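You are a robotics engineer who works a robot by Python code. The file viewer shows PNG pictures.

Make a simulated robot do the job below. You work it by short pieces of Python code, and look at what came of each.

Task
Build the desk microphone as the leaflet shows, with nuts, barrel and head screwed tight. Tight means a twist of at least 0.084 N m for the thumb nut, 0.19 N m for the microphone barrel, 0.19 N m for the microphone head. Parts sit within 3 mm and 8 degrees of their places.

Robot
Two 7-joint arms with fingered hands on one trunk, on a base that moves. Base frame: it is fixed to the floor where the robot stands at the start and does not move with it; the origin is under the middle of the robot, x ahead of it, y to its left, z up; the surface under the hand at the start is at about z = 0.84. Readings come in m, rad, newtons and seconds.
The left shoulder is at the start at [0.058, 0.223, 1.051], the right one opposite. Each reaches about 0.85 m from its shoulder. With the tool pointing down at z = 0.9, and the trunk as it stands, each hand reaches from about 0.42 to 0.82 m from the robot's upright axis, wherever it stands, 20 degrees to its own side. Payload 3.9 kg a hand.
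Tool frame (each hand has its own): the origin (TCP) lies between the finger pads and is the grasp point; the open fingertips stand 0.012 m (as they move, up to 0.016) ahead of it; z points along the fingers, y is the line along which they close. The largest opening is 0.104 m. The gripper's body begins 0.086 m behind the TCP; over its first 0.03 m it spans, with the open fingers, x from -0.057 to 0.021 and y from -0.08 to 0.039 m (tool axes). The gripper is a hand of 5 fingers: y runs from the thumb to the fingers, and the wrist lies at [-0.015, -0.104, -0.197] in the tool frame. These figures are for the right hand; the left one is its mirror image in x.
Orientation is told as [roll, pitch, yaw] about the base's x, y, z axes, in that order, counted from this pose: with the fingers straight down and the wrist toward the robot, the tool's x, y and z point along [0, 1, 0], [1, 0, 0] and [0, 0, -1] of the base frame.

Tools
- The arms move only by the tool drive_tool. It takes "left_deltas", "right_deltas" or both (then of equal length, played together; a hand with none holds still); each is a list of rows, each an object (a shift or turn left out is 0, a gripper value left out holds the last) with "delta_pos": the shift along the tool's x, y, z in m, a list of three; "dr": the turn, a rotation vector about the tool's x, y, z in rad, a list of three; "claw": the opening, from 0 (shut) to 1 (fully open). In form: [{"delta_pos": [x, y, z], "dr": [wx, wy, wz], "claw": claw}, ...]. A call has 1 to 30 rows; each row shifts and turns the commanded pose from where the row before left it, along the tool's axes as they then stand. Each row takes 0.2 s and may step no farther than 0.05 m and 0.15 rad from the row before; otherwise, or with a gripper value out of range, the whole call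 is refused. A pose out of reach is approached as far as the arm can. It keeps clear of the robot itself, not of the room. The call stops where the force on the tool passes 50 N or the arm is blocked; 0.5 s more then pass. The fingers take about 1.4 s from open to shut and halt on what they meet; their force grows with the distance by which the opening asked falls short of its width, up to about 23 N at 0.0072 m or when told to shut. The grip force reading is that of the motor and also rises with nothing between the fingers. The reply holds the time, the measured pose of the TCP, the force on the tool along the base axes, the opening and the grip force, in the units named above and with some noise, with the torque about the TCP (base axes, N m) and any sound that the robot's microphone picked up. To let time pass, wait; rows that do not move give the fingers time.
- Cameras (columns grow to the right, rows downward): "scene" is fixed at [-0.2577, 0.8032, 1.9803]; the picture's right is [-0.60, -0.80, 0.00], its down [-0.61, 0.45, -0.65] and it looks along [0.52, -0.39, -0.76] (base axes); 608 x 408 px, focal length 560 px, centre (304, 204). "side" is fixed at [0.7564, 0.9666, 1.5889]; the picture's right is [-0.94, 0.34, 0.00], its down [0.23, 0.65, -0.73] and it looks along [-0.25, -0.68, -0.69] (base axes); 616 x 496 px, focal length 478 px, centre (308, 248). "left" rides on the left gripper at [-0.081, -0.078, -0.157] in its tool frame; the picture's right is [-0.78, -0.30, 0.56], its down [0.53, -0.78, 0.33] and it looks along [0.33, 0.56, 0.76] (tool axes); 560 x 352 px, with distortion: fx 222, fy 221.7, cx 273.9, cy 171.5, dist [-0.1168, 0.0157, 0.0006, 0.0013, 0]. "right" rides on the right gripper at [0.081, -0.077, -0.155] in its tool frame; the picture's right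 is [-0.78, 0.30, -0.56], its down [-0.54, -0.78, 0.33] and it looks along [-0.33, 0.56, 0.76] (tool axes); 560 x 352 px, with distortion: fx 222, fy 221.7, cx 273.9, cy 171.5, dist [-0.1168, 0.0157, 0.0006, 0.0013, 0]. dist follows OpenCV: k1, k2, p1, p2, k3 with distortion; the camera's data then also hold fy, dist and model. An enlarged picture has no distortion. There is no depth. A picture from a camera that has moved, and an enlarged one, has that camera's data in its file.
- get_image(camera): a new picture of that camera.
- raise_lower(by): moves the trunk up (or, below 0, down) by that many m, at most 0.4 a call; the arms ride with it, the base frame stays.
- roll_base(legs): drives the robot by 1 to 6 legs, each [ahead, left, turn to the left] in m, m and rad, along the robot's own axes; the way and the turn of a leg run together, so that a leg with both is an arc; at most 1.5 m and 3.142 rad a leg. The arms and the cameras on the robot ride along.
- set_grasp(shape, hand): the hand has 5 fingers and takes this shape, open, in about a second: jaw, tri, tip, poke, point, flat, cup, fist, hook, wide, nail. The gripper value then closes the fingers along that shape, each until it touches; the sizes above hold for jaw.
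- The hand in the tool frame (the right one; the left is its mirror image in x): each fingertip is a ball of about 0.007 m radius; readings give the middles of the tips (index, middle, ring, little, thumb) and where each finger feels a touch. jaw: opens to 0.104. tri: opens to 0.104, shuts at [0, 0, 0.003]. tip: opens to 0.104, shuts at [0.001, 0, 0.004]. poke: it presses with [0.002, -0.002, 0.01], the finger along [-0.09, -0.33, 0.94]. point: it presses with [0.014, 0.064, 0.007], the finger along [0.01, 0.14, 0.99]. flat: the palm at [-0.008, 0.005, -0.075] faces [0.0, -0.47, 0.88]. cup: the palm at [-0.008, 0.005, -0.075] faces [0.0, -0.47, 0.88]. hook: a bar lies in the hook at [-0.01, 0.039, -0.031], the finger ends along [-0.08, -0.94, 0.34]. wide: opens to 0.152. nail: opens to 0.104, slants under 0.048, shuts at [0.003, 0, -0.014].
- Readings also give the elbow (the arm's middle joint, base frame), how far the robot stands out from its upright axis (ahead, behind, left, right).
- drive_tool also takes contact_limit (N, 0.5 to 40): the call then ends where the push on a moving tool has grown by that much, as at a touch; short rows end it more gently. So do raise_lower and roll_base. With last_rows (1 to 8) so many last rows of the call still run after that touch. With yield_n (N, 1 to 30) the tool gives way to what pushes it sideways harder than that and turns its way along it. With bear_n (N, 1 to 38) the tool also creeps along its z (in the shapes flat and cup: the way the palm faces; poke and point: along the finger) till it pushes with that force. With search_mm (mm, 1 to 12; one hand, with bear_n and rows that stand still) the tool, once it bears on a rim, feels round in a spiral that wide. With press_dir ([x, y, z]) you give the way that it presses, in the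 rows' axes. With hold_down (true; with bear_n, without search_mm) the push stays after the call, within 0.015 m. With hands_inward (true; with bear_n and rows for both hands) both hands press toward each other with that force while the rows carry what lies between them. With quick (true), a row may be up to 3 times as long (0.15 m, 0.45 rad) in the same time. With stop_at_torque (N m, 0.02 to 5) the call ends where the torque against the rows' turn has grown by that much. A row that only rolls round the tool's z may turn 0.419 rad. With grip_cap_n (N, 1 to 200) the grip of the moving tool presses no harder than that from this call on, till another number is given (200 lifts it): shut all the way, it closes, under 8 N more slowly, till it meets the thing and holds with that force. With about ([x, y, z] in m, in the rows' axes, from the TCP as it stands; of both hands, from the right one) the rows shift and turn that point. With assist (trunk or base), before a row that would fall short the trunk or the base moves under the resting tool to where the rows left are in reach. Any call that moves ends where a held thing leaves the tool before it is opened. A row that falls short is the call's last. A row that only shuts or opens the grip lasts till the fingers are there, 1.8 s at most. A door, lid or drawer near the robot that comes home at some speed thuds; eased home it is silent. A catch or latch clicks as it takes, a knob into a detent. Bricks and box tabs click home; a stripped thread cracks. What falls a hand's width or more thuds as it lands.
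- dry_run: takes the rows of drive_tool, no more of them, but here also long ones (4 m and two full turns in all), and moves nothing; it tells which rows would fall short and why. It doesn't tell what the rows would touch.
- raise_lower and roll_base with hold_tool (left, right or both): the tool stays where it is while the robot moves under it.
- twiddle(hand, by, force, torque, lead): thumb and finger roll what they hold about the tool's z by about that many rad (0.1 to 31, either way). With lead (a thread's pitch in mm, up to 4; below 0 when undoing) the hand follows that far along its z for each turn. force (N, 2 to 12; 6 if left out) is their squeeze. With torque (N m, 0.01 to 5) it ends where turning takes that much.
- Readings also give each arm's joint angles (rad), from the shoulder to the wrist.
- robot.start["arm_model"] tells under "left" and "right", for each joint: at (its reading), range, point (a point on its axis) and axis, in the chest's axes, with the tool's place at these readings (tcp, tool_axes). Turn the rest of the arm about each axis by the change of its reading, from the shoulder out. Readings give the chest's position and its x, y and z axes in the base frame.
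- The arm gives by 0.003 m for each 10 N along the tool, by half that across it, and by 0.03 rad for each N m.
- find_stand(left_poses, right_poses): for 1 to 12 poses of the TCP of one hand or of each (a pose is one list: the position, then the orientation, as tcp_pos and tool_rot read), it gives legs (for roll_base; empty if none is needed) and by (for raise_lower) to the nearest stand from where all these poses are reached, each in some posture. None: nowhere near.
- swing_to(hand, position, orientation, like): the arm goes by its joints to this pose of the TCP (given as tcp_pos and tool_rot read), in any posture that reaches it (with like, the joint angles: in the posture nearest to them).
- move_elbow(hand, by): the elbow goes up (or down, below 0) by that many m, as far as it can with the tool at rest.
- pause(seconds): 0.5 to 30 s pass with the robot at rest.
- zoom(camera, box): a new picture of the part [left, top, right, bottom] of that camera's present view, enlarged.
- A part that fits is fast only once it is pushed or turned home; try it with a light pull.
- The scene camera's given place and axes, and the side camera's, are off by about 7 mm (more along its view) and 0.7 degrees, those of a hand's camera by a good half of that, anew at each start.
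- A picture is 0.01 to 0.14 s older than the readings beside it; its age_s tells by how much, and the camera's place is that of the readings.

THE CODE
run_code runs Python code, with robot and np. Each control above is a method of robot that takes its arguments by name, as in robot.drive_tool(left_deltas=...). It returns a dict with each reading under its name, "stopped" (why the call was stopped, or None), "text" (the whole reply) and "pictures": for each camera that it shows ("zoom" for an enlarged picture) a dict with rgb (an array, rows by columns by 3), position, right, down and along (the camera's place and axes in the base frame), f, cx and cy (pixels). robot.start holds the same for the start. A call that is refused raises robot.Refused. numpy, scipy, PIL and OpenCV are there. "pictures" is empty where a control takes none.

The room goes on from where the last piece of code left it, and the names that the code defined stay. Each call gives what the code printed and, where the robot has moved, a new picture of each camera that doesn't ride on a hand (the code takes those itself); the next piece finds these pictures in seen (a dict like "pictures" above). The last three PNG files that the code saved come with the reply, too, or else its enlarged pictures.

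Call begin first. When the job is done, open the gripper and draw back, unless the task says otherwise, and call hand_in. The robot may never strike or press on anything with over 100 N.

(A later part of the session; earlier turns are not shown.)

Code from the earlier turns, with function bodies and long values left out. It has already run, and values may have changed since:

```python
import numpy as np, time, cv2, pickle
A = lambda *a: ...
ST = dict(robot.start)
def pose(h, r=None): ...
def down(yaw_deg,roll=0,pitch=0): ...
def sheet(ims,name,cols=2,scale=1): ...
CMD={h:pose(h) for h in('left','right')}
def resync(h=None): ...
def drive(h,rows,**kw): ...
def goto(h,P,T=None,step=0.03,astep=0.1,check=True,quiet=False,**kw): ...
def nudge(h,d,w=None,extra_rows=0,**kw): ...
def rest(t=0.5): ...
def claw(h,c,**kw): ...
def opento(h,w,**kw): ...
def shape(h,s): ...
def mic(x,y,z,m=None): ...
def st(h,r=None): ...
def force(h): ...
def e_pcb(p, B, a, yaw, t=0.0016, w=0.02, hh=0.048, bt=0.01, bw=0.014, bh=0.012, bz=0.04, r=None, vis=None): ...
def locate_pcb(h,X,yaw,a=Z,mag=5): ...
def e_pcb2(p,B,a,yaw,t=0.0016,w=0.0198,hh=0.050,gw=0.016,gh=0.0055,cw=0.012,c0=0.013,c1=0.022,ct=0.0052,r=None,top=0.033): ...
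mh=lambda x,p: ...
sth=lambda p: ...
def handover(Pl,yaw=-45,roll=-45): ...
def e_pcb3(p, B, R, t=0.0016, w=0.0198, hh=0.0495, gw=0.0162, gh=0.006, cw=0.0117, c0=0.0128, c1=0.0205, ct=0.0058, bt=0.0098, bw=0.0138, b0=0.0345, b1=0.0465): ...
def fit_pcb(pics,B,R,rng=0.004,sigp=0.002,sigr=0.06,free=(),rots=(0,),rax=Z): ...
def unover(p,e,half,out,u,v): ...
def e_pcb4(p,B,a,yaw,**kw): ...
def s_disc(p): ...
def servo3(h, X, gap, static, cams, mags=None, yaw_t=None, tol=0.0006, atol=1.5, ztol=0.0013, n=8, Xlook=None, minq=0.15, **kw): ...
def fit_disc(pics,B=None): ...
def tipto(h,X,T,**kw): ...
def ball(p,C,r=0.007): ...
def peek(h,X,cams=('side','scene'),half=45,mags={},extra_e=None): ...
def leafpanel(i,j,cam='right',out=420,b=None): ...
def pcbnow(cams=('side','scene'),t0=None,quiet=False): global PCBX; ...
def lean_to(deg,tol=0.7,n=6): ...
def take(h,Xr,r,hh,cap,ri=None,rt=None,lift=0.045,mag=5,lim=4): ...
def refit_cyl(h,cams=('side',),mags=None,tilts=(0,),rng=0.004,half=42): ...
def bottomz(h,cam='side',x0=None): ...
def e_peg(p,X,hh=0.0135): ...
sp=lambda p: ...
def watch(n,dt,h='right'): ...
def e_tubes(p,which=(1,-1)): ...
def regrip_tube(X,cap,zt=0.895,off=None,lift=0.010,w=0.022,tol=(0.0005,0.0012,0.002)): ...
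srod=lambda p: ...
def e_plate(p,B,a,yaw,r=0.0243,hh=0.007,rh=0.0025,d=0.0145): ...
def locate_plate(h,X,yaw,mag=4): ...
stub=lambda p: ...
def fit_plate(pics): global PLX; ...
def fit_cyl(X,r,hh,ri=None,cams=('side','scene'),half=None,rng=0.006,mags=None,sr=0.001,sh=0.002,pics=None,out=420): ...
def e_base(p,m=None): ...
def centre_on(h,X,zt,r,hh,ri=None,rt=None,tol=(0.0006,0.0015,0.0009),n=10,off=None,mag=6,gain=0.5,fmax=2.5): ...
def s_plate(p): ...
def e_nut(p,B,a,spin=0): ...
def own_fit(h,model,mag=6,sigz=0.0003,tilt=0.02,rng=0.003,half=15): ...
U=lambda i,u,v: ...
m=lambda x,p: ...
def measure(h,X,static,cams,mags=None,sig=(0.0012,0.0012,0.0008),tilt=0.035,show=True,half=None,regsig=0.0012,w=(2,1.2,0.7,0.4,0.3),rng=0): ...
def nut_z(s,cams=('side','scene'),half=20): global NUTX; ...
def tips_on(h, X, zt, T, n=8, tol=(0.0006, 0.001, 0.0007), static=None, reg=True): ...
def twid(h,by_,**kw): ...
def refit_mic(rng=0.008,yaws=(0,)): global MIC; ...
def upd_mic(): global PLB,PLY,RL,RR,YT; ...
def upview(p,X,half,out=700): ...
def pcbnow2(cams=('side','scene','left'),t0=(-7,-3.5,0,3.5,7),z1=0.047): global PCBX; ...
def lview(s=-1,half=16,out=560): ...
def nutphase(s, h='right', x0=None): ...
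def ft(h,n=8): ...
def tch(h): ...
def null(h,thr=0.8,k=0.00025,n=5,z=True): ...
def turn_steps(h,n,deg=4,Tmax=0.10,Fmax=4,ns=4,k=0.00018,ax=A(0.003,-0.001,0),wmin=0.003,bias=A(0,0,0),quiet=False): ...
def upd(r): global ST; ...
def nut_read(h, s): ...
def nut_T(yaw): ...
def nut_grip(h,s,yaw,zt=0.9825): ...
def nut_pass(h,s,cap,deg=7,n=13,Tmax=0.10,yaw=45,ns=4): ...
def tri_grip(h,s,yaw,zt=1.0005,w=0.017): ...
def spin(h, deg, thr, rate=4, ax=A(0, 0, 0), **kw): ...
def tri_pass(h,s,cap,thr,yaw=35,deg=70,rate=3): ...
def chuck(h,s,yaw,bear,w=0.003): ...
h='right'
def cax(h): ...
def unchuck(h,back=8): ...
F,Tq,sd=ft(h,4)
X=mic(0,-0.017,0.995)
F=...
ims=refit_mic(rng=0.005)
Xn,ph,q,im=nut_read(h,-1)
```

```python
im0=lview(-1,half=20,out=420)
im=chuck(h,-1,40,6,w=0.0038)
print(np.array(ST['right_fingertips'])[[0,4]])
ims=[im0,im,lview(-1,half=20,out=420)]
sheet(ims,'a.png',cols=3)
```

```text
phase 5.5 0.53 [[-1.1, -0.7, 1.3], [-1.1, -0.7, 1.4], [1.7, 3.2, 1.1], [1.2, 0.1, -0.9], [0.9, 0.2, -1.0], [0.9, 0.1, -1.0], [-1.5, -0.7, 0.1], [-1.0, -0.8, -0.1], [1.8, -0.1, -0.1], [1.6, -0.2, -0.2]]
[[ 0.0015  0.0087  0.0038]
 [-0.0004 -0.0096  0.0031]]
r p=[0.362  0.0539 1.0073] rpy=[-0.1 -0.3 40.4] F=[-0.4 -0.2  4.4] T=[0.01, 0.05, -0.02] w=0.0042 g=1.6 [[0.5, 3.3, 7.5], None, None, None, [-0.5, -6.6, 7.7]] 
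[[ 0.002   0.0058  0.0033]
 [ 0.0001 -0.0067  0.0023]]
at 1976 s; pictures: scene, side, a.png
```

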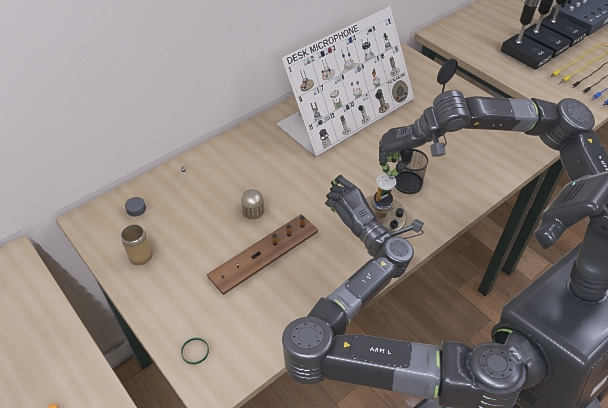

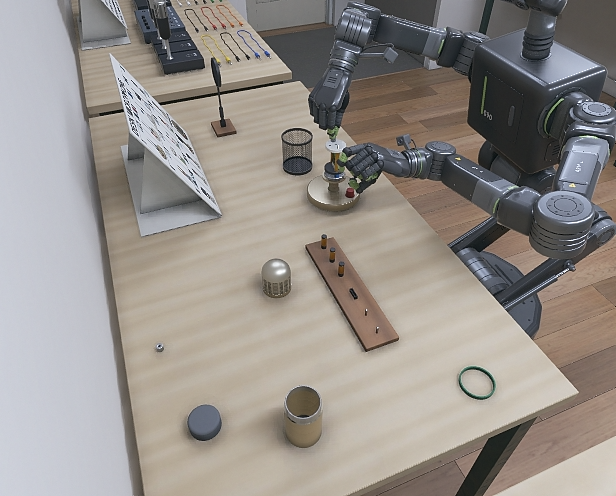

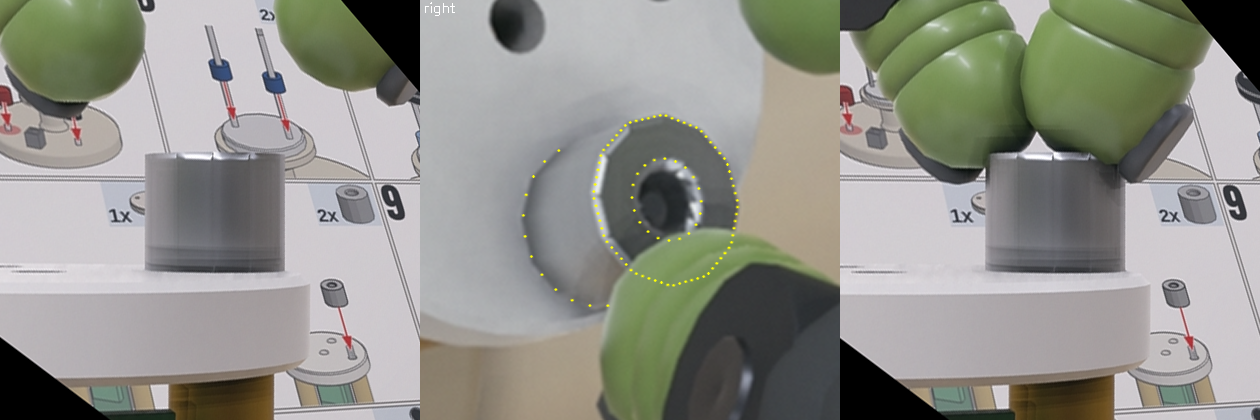

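```python
for b in (10,16,22):
    r=drive(h,[{}]*7,bear_n=b); print(b,st(h),tch(h),np.array(ST['right_fingertips'])[[0,4]].ravel()*1000)
    if pose(h)[0][2]<1.0035: break
sheet([lview(-1,half=20,out=420)],'a.png')
```

```text
10 r p=[0.3623 0.0542 1.0077] rpy=[-0.1 -0.6 40.3] F=[-1.  -0.3  9.5] T=[-0.01, 0.02, -0.01] w=0.0 g=2.0 [None, None, None, None, [-0.5, -5.0, 8.1]] [ 1.9  4.9  4.5 -0.2 -6.9  2.4]
16 r p=[0.3621 0.0541 1.0072] rpy=[-0.1 -0.7 40.3] F=[-1.5 -0.7 14.9] T=[-0.05, 0.05, 0.01] w=0.0008 g=0.6 [[1.6, 2.7, 8.1], None, None, None, [-1.5, -6.9, 9.2]] [ 1.3  6.1  4.8 -2.3 -7.   1.5]
22 r p=[0.3617 0.0542 1.0069] rpy=[-0.2 -1.  40.5] F=[-1.8 -1.1 20.7] T=[-0.07, 0.1, -0.01] w=0.0012 g=0.1 [[1.6, 3.6, 7.8], None, None, None, [-1.6, -7.1, 8.4]] [ 1.3  6.1  4.8 -2.3 -7.   1.5]
at 1981 s; pictures: scene, side, a.png
```

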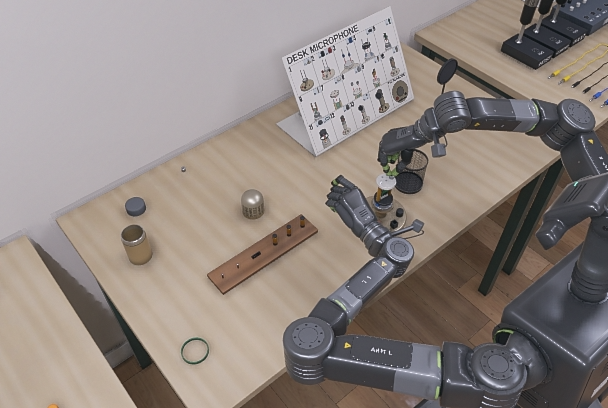

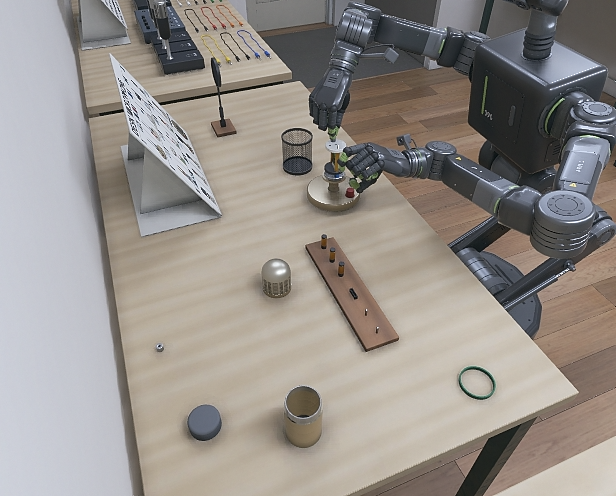

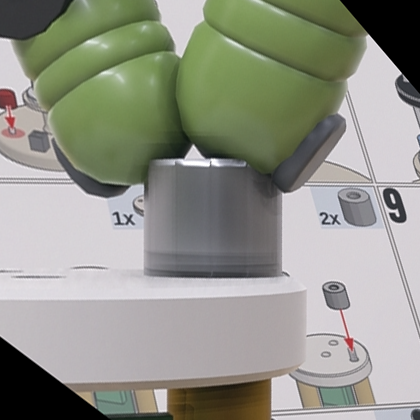

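```python
def ftips(h): return (np.array(ST[h+'_fingertips'])[[0,4]].ravel()*1000).round(1)
r=drive(h,[{}]*6,bear_n=28); null(h,z=False,k=0.00012,thr=1.2,n=3)
claw(h,0,grip_cap_n=10); rest(); print(st(h),tch(h),ftips(h))
ims=[lview(-1,half=20,out=420)]
if pose(h)[0][2]>1.004 and force(h)[2]>15:
  for k in range(2):
    r=spin(h,20 if k==0 else 15,0.12 if k==0 else 0.06,rate=3,ax=cax(h),bear_n=29); print(r['stopped'],tch(h))
    F,Tq,sd=ft(h,6); print(F,Tq,tch(h),ftips(h))
    ims.append(lview(-1,half=20,out=420))
    if r['stopped'] or pose(h)[0][2]<1.004: break
sheet(ims,'a.png',cols=4)
```

```text
r p=[0.3603 0.0531 1.0068] rpy=[-0.2 -1.2 40.4] F=[-1.2  0.1 26.6] T=[-0.03, 0.02, -0.01] w=0.0 g=10.2 [[1.0, 3.0, 5.7], None, None, None, [-0.3, -3.4, 7.4]] [ 2.5  3.8  4.1 -0.9 -4.6  2. ]
spin thr 0.12: turned 19.8 r p=[0.3609 0.0544 1.0071] rpy=[-0.2 -1.2 20.6] F=[-0.1  0.4 29.1] T=[-0.01, 0.02, 0.07] w=0.0 g=10.3 
None [[0.0, 3.0, 7.7], None, None, None, [-3.6, -5.1, 6.6]]
[-0.1683  0.7367 28.9233] [-0.0167 -0.0033  0.0433] [[1.1, 2.6, 7.9], None, None, None, [-3.2, -3.8, 7.2]] [ 1.7  3.9  3.2 -2.5 -5.2  2.7]
spin thr 0.06: turned 15.3 r p=[0.3622 0.0561 1.0063] rpy=[ 0.1 -1.3  5.3] F=[ 0.5  3.4 28.8] T=[-0.03, -0.03, 0.08] w=0.0 g=9.8 
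None [[-0.8, 2.9, 7.8], None, None, None, [-3.8, -5.2, 7.3]]
[ 1.0417  3.155  28.8933] [-0.0283 -0.015   0.085 ] [[-1.0, 2.9, 7.8], None, None, None, [-4.2, -4.7, 6.5]] [ 1.7  3.9  3.2 -4.4 -4.8  1.8]
at 1992 s; pictures: scene, side, a.png
```

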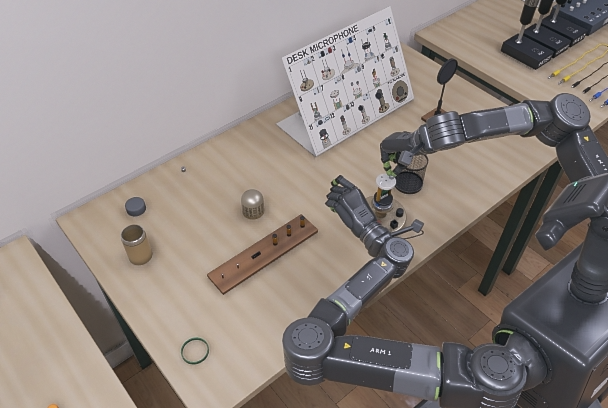

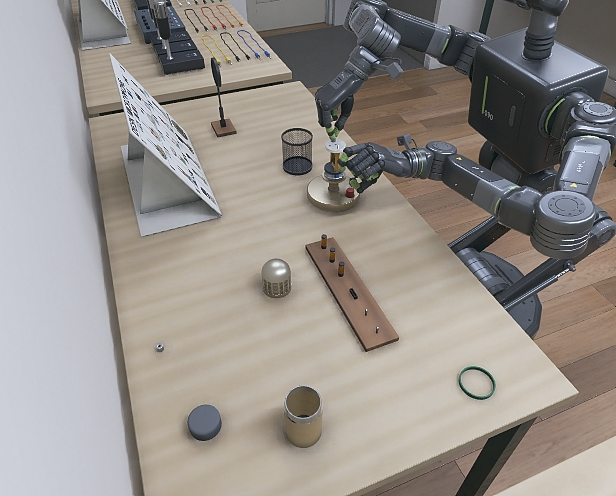

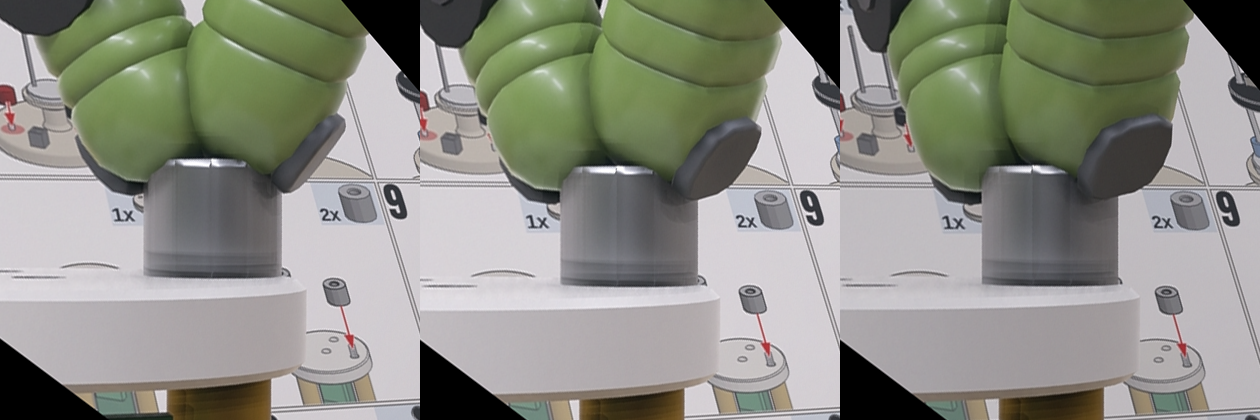

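```python
ims=[ims[-1]]
for k in range(3):
    null(h,z=False,k=0.00012,thr=1.8,n=2)
    r=spin(h,16,0.07,rate=3,ax=cax(h),bear_n=33); print(r['stopped'],tch(h))
    F,Tq,sd=ft(h,7); c=pose(h)[1]@cax(h); print(F,Tq,'Tz about axis',(Tq-np.cross(c,F))[2].round(3),tch(h),ftips(h))
    ims.append(lview(-1,half=20,out=420))
    if r['stopped'] or pose(h)[0][2]<1.003: break
sheet(ims,'a.png',cols=4)
```

```text
spin thr 0.07: turned 15.6 r p=[0.363  0.0567 1.0066] rpy=[ -0.2  -1.5 -10.5] F=[ 2.   3.7 31.3] T=[-0.12, 0.04, 0.07] w=0.0 g=9.9 
None [[-2.1, 3.6, 8.9], None, None, None, [-6.2, -6.1, 9.2]]
[ 1.8271  3.3071 31.3214] [-0.0757  0.0414  0.0957] Tz about axis 0.093 [[-2.0, 4.0, 8.7], None, None, None, [-5.6, -5.7, 8.2]] [ 1.8  2.9  2.2 -7.  -5.5  1.7]
spin thr 0.07: turned 16.0 r p=[0.3636 0.0558 1.0057] rpy=[ -0.1  -1.2 -26.6] F=[ 4.9  7.9 34.1] T=[-0.06, 0.1, 0.11] w=0.0 g=10.4 
None [[-2.4, 2.6, 8.9], None, None, None, [-8.1, -6.9, 8.9]]
[ 4.8143  7.4543 33.3529] [-0.0714  0.1214  0.0729] Tz about axis 0.084 [[-1.5, 2.8, 9.7], None, None, None, [-8.4, -6.8, 9.8]] [ 1.8  3.   3.6 -8.9 -5.   0.8]
spin thr 0.07: turned 16.2 r p=[0.3666 0.0562 1.0052] rpy=[ -0.4  -1.1 -43. ] F=[ 6.3  6.4 33.6] T=[-0.1, 0.22, 0.08] w=0.0 g=9.8 
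None [[-1.6, 2.1, 9.1], None, None, None, [-10.4, -6.6, 7.5]]
[ 5.8357  6.5571 33.3643] [-0.0771  0.2057  0.0229] Tz about axis 0.041 [[-2.1, 1.5, 8.9], None, None, None, [-11.3, -5.7, 7.8]] [  2.9   0.9   3.8 -11.   -4.4   0.3]
at 2008 s; pictures: scene, side, a.png
```

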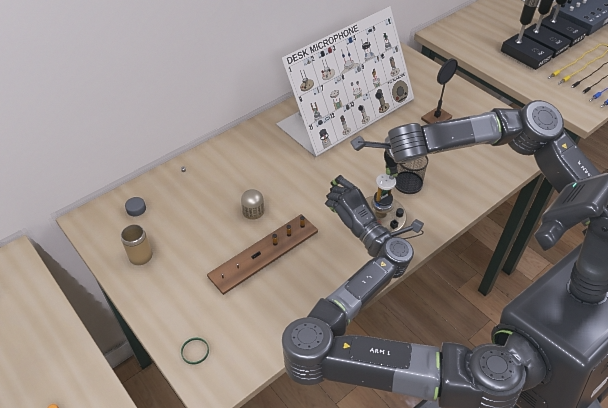

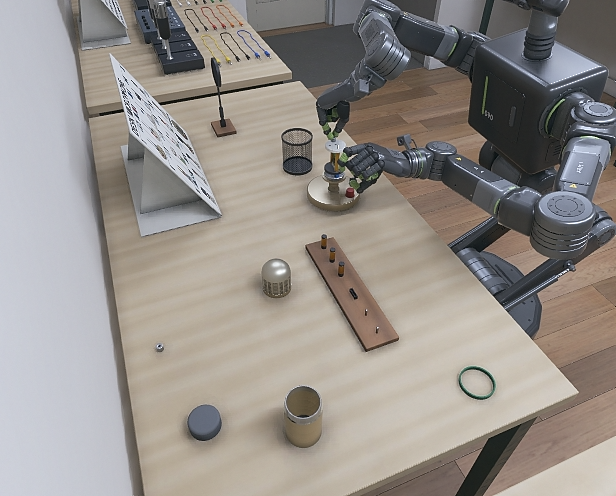

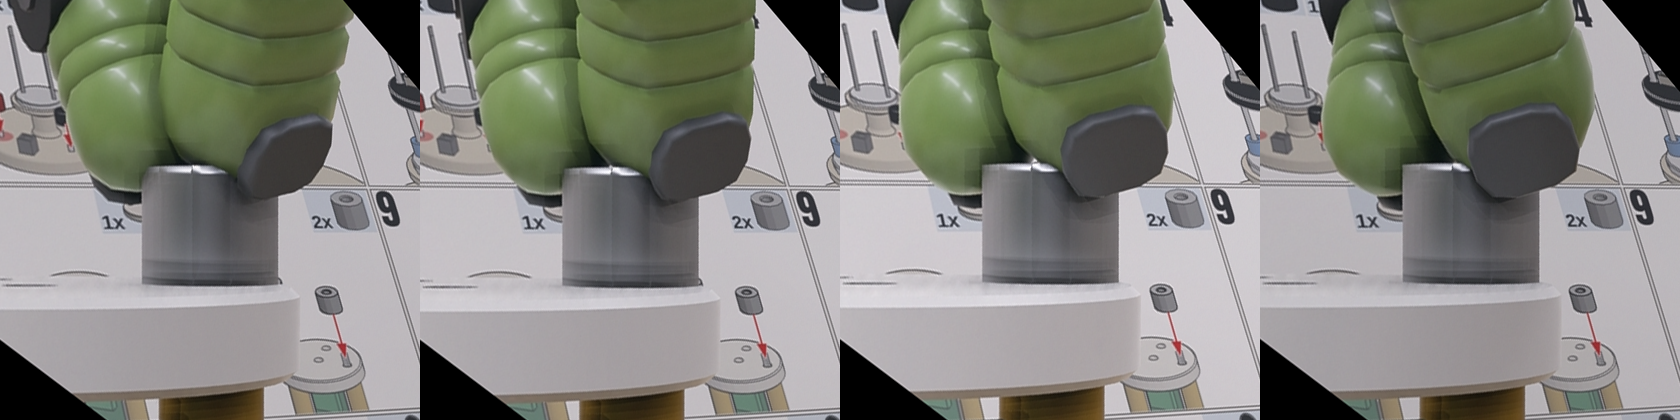

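```python
null(h,z=False,k=0.00012,n=3); print(st(h))
spin(h,-15,None,rate=3,ax=cax(h)); null(h,z=False,k=0.00012,n=3); print(st(h),ftips(h))
claw(h,0,grip_cap_n=2); rest()
unchuck(h,back=0)
goto(h,np.r_[CMD[h][0][:2],1.03],None,step=0.005,quiet=True)
goto(h,np.r_[mic(0,-0.017,0)[:2],1.03],down(40),step=0.005,quiet=True)
ims=refit_mic(rng=0.005)
shape(h,'tri'); opento(h,0.016); rest(); print(np.array(ST['right_fingertips']))
opento(h,0.003); rest(); print(np.array(ST['right_fingertips']))
claw(h,0,grip_cap_n=10); rest(); print(np.array(ST['right_fingertips']))
sheet(ims[:2]+[lview(-1,half=40,out=450)],'a.png',cols=3)
```

```text
r p=[0.3666 0.0565 1.005 ] rpy=[ -0.7  -0.9 -43. ] F=[ 2.2  3.6 33.5] T=[-0.13, 0.25, 0.01] w=0.0 g=9.8
spin thr None: turned -15.1 r p=[0.3655 0.0576 1.0056] rpy=[ -1.1  -1.1 -27.9] F=[-1.4  1.4 30.6] T=[-0.16, 0.21, -0.05] w=0.0 g=10.0 
r p=[0.3653 0.0578 1.0056] rpy=[ -1.1  -1.3 -27.8] F=[ 1.6  1.7 31.4] T=[-0.16, 0.19, -0.03] w=0.0 g=9.7 [  1.6   3.3   3.7 -11.   -4.4   0. ]
r p=[0.3627 0.0585 1.0146] rpy=[ -1.3  -0.7 -27.7] F=[ 0.2 -0.1  0.3] T=[-0.02, 0.01, -0.02] w=0.0162 g=0.0 [None, None, None, None, None]
MIC [ 0.3623  0.0685 -0.059 ] moved [ 0.1 -0. ] 0.3 [0.46, 0.62, 0.52, 0.72]
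[[ 0.0086  0.0146  0.0043]
 [-0.0092  0.016   0.0038]
 [-0.0251 -0.0069 -0.0546]
 [-0.036  -0.008  -0.0627]
 [ 0.0006 -0.0164  0.0035]]
[[ 0.0087  0.0081  0.0043]
 [-0.0072  0.0079  0.0036]
 [-0.0249 -0.007  -0.0557]
 [-0.0363 -0.008  -0.0619]
 [-0.0002 -0.0099  0.0031]]
[[ 0.0093  0.0029  0.0042]
 [-0.0075  0.0033  0.0032]
 [-0.0259 -0.0069 -0.0609]
 [-0.0359 -0.007  -0.0668]
 [-0.0002 -0.003   0.0019]]
at 2043 s; pictures: scene, side, a.png
```

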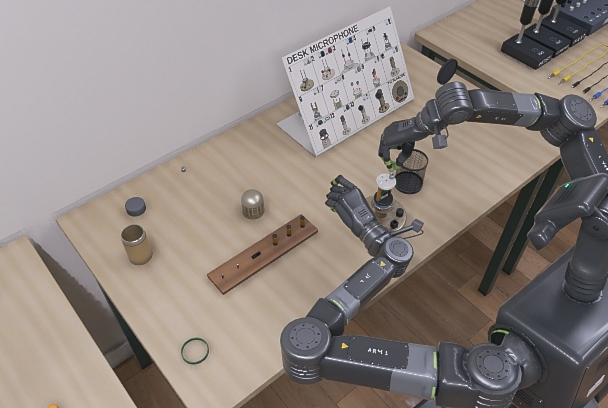

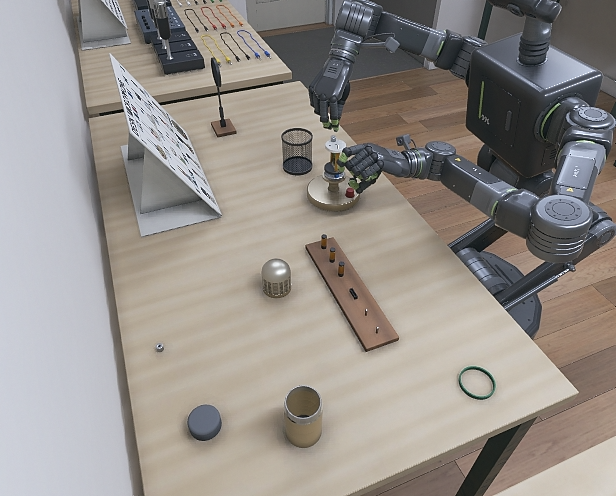

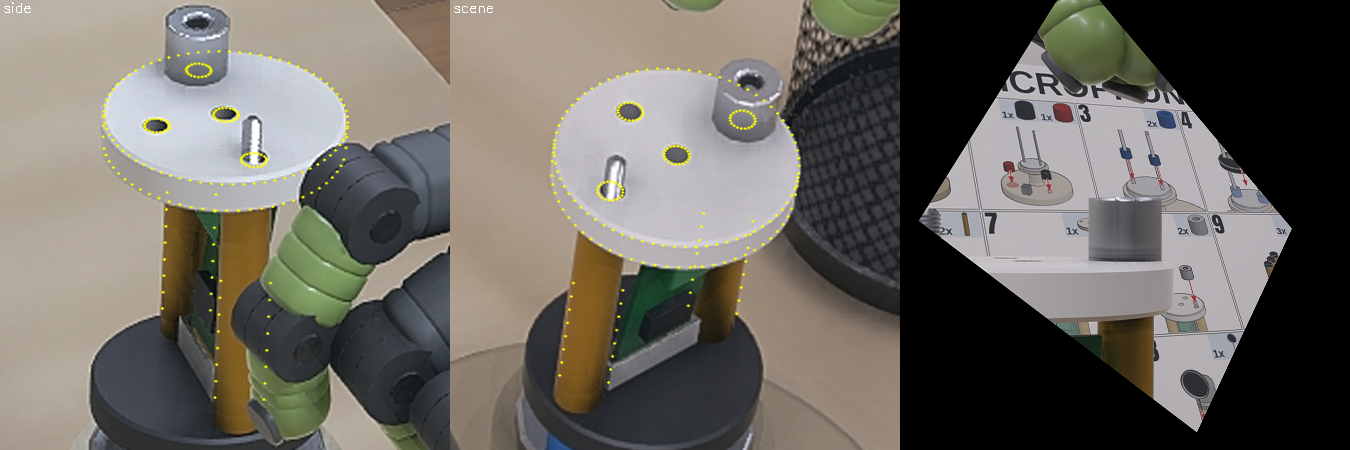

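```python
import linecache
ks=sorted([k for k in linecache.cache if k.startswith('code')],key=lambda k:int(k[4:]))
def ftips3(h): return (np.array(ST[h+'_fingertips'])[[0,1,4]].ravel()*1000).round(1)
opento(h,0.017)
im=tri_grip(h,-1,35)
for k in range(3):
    if force(h)[2]<0.7 and k: break
    nudge(h,A(0,0,0.0005),extra_rows=2)
ims=[im,lview(-1,half=20,out=420)]
for cap in (8,12,16):
    claw(h,0,grip_cap_n=cap); rest(); null(h); print(cap,st(h),tch(h),ftips3(h))
    ims.append(lview(-1,half=20,out=420))
    if ST['right_gripper_width']<0.006 if 'right_gripper_width' in ST else False: break
sheet(ims,'a.png',cols=3); print([k for k in ST if k.startswith('right')])
```

```text
phase 20.8 0.61 [[-0.4, 1.4, 1.9], [1.0, 1.0, 0.8], [0.4, -0.6, 0.9]]
r p=[0.3629 0.0545 0.9994] rpy=[ 0.1 -0.1 35.1] F=[-0.  -0.   0.3] T=[0.02, 0.01, 0.01] w=0.0173 g=0.2 [None, [-8.3, 14.0, 12.0], None, None, None]
r p=[0.359  0.0513 1.0009] rpy=[ 0.3 -0.2 35.2] F=[-2.8 -1.5  7. ] T=[0.22, -0.03, 0.06] w=0.0 g=3.1 [[6.5, 8.6, 6.9], [-4.9, 3.8, 5.2], None, None, [-0.1, -0.6, 2.1]]
8 r p=[0.3581 0.0514 1.0001] rpy=[ 0.1 -0.1 35. ] F=[0.5 0.3 1.3] T=[-0.01, -0.04, 0.0] w=0.0 g=5.8 [[5.3, 7.1, 11.5], [-7.0, 5.4, 2.3], None, None, [-1.9, 0.4, 4.1]] [ 8.3  4.7  4.2 -9.3 -1.4  1.9  1.4 -1.5  0.9]
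12 r p=[0.3576 0.0517 1.0025] rpy=[ 0.1 -0.1 35.1] F=[-0.9 -0.3  1.2] T=[-0.02, -0.04, 0.0] w=0.0 g=5.4 [None, None, None, None, None] [ 7.3  2.   3.  -8.7 -2.7  0.8  0.7  0.4  1.4]
16 r p=[0.3555 0.0503 1.003 ] rpy=[ 0.1  0.  35. ] F=[-0.2 -0.1  0.4] T=[0.0, 0.03, -0.06] w=0.0 g=5.6 [None, None, None, None, None] [ 9.3  2.3  4.2 -9.4 -2.1  2.   1.3 -0.3  0.7]
['right_tcp_pos', 'right_tool_rot', 'right_contact_force', 'right_mean force', 'right_ft_torque', 'right_grip_width', 'right_finger_force', 'right_shape', 'right_fingertips', 'right_joint angles', 'right_elbow', "right joints allow a turn about the tool's z of"]
at 2079 s; pictures: scene, side, a.png
```

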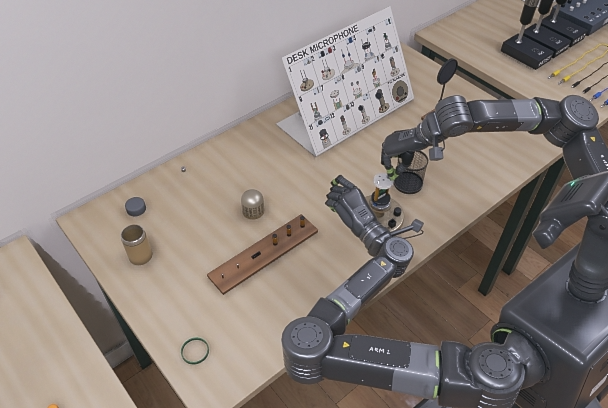

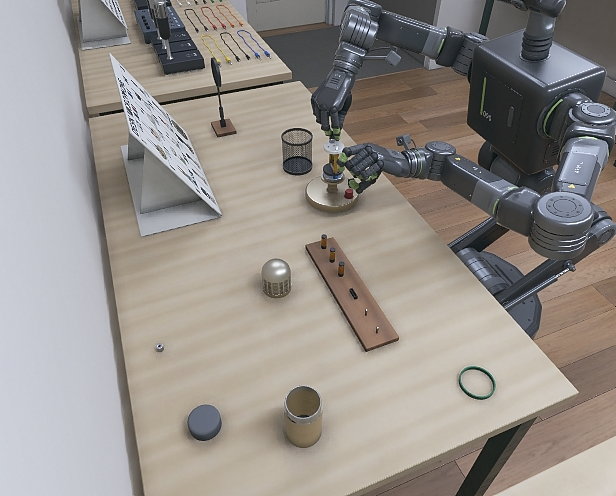

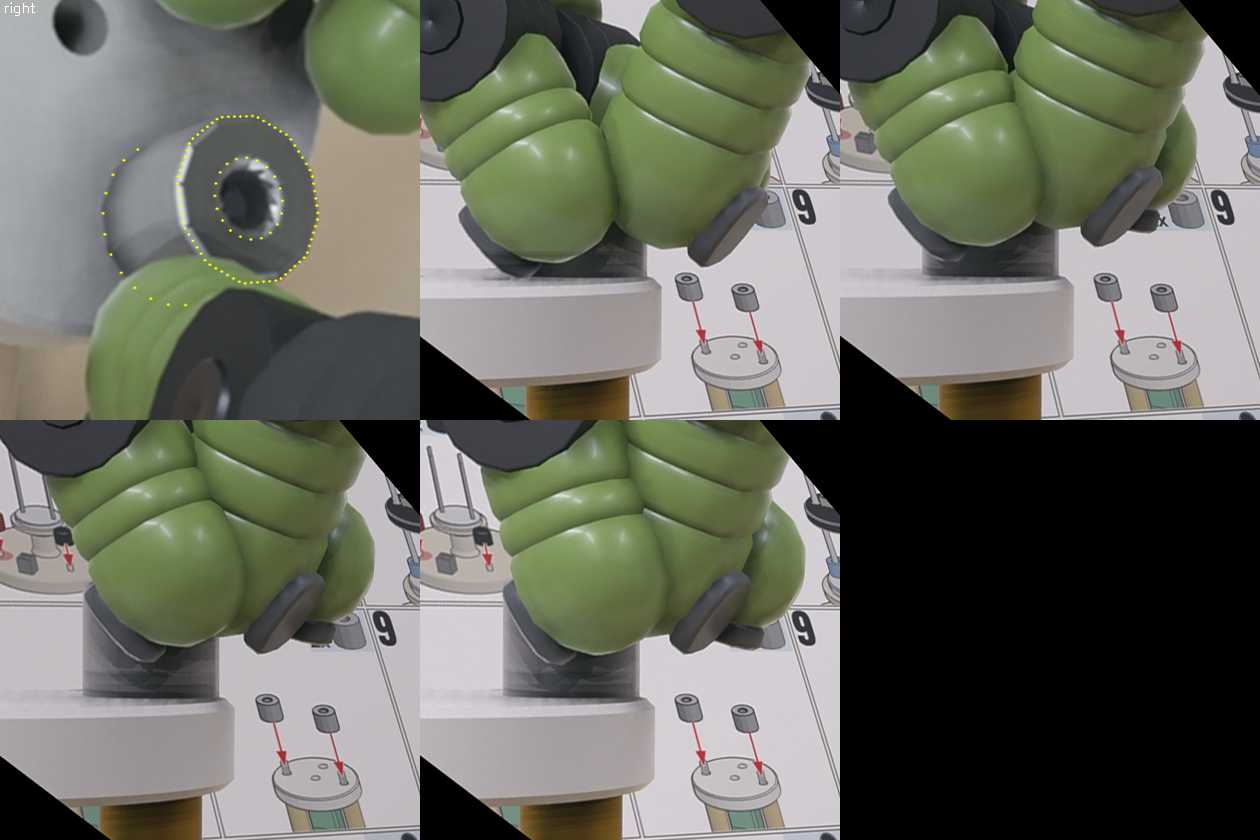

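```python
resync(h); r=goto(h,CMD[h][0]+A(-0.002,-0.001,0.025),None,step=0.003,contact_limit=2.5); opento(h,0.017,grip_cap_n=3); rest()
ims=refit_mic(rng=0.012,yaws=(0,-4,4))
sheet(ims+[lview(-1,half=20,out=450)],'a.png',cols=3)
```

```text
r p=[0.3557 0.0505 1.0269] rpy=[ 0.1  0.  35. ] F=[-0.5 -0.6 -0.5] T=[0.02, -0.02, 0.0] w=0.0 g=15.8 
MIC [ 0.3677  0.0723 -0.0348] moved [5.4 3.8] 1.4 [0.36, 0.69, 0.38, 0.47]
at 2083 s; pictures: scene, side, a.png
```

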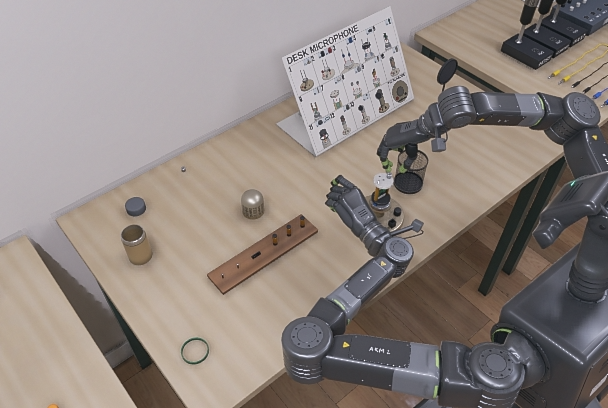

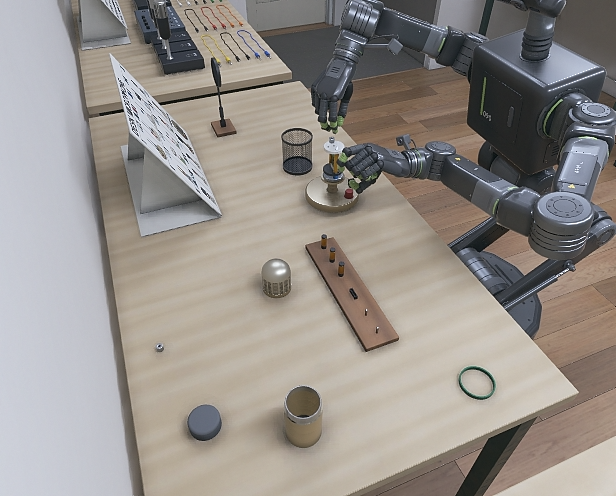

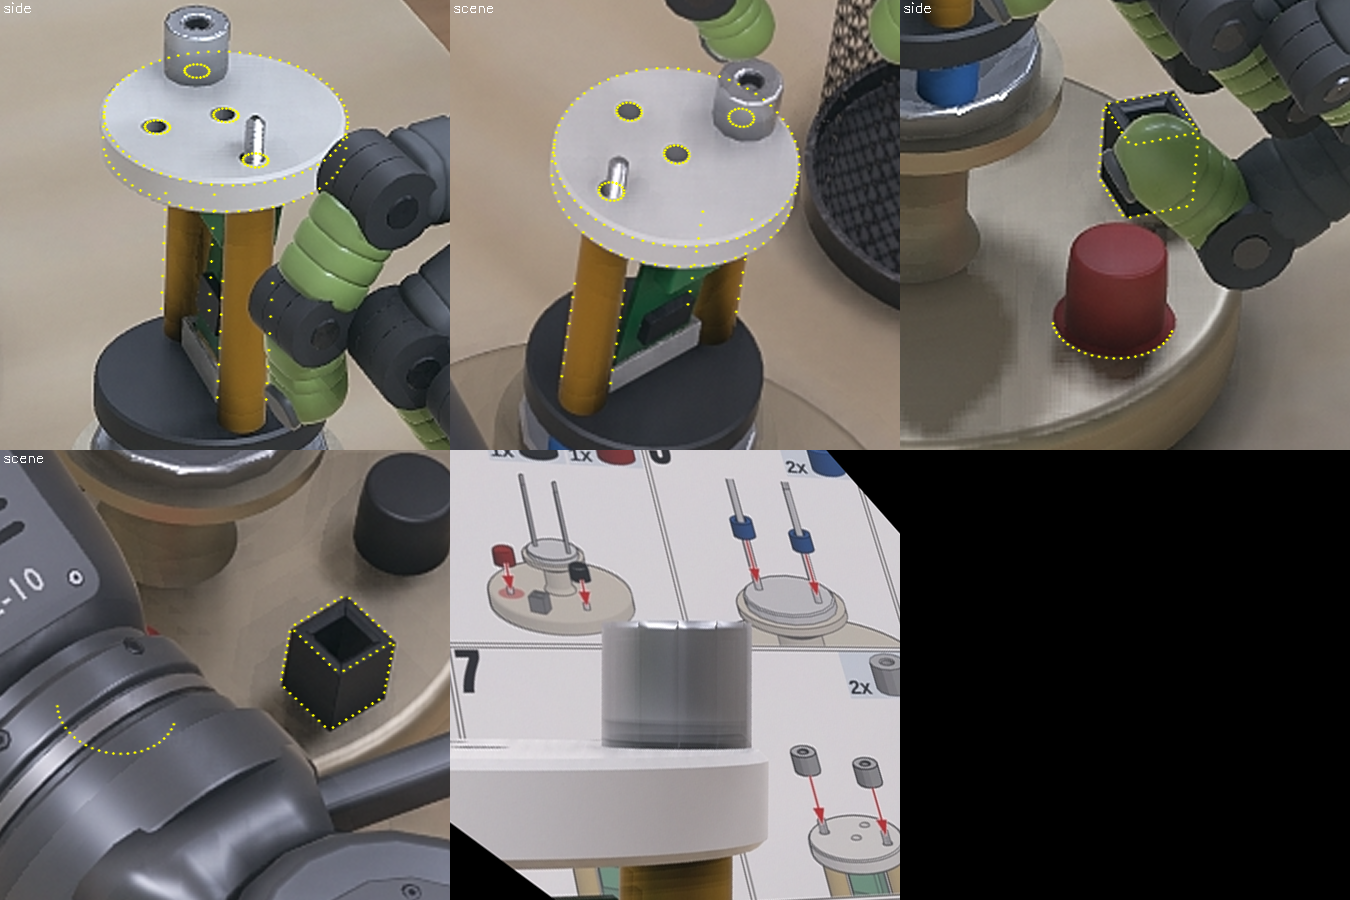

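```python
out=''
for k in ks:
    n=int(k[4:]); s=''.join(linecache.cache[k][2])
    if 180<=n<=200 and ('e_nut' in s or 'roll_to' in s or 'NUT' in s): out+='--- '+k+'\n'+s+'\n'
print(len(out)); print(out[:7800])
```

```text
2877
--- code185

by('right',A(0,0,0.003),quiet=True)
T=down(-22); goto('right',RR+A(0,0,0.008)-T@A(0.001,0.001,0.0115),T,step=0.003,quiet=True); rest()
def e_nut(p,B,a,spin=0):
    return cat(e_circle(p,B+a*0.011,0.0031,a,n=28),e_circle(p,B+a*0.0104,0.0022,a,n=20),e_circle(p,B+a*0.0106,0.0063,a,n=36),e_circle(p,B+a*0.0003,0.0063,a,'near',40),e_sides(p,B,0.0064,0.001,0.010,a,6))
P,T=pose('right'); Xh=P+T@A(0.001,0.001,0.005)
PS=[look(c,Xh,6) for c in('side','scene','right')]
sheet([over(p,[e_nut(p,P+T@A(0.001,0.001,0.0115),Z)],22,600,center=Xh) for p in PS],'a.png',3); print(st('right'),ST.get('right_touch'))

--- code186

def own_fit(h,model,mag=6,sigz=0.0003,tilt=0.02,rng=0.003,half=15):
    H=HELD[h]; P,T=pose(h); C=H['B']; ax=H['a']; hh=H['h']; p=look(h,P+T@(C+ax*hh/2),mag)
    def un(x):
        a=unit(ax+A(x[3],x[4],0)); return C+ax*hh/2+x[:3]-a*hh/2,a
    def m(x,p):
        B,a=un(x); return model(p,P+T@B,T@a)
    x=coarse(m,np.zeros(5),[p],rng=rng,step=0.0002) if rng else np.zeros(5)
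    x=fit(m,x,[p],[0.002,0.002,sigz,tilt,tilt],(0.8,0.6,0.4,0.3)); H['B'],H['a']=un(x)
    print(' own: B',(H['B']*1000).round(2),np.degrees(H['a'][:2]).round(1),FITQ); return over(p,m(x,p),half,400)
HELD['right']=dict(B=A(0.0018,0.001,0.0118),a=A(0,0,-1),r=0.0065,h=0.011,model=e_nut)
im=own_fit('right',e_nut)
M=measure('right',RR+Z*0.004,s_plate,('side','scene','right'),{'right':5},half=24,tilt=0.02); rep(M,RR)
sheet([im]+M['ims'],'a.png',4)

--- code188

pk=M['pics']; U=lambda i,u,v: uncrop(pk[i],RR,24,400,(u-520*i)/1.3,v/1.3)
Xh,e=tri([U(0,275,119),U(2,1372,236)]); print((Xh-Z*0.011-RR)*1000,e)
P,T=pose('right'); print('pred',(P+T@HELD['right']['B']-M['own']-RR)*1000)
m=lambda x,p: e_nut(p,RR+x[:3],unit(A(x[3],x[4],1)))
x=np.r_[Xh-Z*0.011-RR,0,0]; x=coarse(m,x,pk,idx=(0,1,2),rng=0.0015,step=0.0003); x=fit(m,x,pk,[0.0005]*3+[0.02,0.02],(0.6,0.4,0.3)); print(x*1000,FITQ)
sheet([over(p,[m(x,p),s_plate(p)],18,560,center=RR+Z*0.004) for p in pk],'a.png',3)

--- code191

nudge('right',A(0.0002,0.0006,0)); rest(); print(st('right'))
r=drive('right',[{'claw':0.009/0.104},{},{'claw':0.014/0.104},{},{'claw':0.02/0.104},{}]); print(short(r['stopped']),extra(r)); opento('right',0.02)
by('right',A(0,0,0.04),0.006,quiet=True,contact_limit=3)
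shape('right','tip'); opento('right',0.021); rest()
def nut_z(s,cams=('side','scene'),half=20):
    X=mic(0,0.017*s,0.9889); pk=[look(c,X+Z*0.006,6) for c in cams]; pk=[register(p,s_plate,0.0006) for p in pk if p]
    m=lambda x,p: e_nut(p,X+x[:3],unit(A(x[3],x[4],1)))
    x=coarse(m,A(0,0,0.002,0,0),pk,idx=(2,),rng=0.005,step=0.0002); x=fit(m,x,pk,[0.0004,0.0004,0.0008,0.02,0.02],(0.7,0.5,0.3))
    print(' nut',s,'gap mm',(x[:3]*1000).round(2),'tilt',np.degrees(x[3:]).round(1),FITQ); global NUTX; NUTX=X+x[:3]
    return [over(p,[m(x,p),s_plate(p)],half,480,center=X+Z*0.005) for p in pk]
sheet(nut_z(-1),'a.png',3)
at 2083 s; pictures: none, as the robot has not moved
```

```python
out=''
for n in (181,182,183,184,187,189,190,192,193,194,195,196):
    k='code%d'%n
    if k in linecache.cache: out+='--- '+k+''.join(linecache.cache[k][2])+'\n'
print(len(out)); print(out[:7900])
```

```text
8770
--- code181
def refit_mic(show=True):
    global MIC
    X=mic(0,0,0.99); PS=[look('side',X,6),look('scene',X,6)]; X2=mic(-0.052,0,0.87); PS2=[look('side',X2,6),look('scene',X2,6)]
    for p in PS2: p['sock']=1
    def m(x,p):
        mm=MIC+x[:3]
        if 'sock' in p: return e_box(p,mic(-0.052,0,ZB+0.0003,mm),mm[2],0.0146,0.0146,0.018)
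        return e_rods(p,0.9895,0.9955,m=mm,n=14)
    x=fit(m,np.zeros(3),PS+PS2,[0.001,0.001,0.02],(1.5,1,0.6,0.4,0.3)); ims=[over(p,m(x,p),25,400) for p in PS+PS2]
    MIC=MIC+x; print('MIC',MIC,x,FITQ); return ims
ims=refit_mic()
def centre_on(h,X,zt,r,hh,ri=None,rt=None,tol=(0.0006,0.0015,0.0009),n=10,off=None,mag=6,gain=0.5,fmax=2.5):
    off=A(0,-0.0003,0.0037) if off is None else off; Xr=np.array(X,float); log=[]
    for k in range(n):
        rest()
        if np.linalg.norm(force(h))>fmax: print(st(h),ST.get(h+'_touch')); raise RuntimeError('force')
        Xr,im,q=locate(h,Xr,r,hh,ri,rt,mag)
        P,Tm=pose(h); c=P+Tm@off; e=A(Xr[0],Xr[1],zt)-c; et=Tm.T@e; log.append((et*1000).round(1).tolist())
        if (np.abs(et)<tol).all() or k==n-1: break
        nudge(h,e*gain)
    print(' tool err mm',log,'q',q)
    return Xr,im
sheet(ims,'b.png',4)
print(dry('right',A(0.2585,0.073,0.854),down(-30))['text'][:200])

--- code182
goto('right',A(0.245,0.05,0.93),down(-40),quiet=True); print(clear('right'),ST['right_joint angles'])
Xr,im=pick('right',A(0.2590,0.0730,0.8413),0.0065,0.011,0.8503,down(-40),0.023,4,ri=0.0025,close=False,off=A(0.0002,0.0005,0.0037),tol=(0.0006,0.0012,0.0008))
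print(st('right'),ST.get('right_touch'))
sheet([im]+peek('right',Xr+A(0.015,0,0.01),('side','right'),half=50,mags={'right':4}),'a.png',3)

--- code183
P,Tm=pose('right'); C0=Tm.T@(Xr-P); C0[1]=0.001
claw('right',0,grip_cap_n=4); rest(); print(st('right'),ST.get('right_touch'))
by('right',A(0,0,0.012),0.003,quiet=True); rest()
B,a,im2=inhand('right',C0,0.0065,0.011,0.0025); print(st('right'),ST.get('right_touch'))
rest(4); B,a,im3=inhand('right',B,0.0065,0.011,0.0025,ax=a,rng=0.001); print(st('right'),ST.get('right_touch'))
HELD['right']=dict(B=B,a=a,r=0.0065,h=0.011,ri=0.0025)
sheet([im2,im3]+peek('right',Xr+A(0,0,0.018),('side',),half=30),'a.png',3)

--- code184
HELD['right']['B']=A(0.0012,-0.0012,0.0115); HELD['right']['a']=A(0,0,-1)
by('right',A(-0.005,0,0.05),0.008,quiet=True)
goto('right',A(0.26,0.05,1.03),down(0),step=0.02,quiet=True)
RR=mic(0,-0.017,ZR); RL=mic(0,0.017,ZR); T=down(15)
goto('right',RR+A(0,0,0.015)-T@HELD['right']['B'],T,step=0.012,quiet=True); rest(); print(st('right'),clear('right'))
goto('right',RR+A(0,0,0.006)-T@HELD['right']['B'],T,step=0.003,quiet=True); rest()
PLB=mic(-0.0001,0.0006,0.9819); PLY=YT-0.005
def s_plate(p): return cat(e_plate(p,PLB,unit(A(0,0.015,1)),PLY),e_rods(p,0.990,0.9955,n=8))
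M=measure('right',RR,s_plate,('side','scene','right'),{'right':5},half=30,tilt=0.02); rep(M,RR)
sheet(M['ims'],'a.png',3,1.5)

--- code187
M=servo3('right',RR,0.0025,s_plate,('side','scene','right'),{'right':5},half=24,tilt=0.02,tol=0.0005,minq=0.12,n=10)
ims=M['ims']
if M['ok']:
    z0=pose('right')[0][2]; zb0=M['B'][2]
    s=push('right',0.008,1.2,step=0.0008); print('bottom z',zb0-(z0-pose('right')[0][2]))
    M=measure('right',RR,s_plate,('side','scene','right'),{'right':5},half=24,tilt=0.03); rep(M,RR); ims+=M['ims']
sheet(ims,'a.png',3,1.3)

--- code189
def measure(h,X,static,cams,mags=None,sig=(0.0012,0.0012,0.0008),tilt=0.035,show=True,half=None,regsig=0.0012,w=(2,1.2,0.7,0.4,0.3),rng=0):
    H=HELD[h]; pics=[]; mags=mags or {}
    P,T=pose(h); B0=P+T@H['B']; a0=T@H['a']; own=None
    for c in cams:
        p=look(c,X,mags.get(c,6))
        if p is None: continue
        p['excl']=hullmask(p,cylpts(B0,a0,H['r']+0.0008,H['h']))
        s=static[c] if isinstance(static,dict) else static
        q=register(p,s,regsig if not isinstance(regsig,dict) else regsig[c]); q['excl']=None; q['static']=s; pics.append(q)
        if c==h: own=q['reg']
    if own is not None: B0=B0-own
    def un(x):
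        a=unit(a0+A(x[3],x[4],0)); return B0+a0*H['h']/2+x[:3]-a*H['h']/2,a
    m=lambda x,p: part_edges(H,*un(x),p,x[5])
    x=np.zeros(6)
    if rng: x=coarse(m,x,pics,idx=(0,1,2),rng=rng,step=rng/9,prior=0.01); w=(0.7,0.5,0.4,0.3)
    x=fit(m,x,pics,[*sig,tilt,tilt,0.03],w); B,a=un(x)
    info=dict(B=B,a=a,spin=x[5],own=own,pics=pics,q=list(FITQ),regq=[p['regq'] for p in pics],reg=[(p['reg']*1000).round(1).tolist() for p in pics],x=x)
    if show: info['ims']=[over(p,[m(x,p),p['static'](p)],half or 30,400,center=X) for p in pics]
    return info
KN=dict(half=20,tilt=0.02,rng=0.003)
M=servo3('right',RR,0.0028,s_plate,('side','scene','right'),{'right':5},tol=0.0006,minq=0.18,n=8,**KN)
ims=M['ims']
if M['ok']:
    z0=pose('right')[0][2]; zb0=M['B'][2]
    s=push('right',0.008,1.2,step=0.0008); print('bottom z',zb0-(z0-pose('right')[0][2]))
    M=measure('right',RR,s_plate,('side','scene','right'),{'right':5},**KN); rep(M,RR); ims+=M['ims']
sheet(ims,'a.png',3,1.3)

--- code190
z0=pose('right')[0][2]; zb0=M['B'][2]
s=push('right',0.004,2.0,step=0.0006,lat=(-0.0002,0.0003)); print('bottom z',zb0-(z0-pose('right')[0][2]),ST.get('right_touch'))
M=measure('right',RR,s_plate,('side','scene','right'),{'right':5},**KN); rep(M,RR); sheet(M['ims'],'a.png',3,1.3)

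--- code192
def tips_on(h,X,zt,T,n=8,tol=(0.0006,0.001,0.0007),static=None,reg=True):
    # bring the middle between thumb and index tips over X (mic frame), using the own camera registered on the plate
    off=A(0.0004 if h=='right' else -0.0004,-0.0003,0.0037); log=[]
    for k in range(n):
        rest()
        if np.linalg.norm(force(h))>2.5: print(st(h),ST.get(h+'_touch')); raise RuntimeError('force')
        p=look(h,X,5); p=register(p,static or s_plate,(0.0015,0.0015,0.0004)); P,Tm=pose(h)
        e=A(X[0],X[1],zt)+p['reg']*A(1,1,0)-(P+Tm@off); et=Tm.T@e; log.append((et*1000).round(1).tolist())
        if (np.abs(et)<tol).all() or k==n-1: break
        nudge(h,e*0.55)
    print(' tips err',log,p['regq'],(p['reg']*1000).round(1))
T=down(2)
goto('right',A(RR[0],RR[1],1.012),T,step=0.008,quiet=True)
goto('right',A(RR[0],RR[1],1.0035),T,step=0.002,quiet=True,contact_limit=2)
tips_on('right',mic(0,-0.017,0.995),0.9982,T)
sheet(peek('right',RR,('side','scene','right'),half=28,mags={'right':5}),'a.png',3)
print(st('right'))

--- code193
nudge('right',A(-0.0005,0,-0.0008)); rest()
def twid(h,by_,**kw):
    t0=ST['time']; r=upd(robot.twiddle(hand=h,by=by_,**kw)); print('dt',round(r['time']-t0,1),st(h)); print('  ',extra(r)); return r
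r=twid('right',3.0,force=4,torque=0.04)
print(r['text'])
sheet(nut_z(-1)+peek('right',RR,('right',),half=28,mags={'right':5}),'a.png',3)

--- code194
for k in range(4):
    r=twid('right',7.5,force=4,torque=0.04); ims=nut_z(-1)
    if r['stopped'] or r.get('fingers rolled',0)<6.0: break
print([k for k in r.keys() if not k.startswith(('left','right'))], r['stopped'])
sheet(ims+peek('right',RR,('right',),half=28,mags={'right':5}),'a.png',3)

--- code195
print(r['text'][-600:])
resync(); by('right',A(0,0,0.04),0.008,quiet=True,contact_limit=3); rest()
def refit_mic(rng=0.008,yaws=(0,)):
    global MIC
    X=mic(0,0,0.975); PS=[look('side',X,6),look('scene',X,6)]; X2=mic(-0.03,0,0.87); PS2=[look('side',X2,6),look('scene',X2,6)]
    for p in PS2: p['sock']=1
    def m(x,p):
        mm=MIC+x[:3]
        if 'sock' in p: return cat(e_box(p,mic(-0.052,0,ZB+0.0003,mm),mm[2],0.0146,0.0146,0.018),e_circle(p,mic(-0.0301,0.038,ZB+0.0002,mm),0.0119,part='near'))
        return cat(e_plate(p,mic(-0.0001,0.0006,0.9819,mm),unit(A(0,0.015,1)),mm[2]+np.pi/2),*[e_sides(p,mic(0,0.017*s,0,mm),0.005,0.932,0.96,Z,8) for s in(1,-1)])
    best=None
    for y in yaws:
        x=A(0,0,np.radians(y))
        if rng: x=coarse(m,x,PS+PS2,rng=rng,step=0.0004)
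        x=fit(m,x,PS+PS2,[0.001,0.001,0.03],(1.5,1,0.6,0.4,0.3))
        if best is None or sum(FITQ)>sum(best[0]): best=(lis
at 2083 s; pictures: none, as the robot has not moved
```

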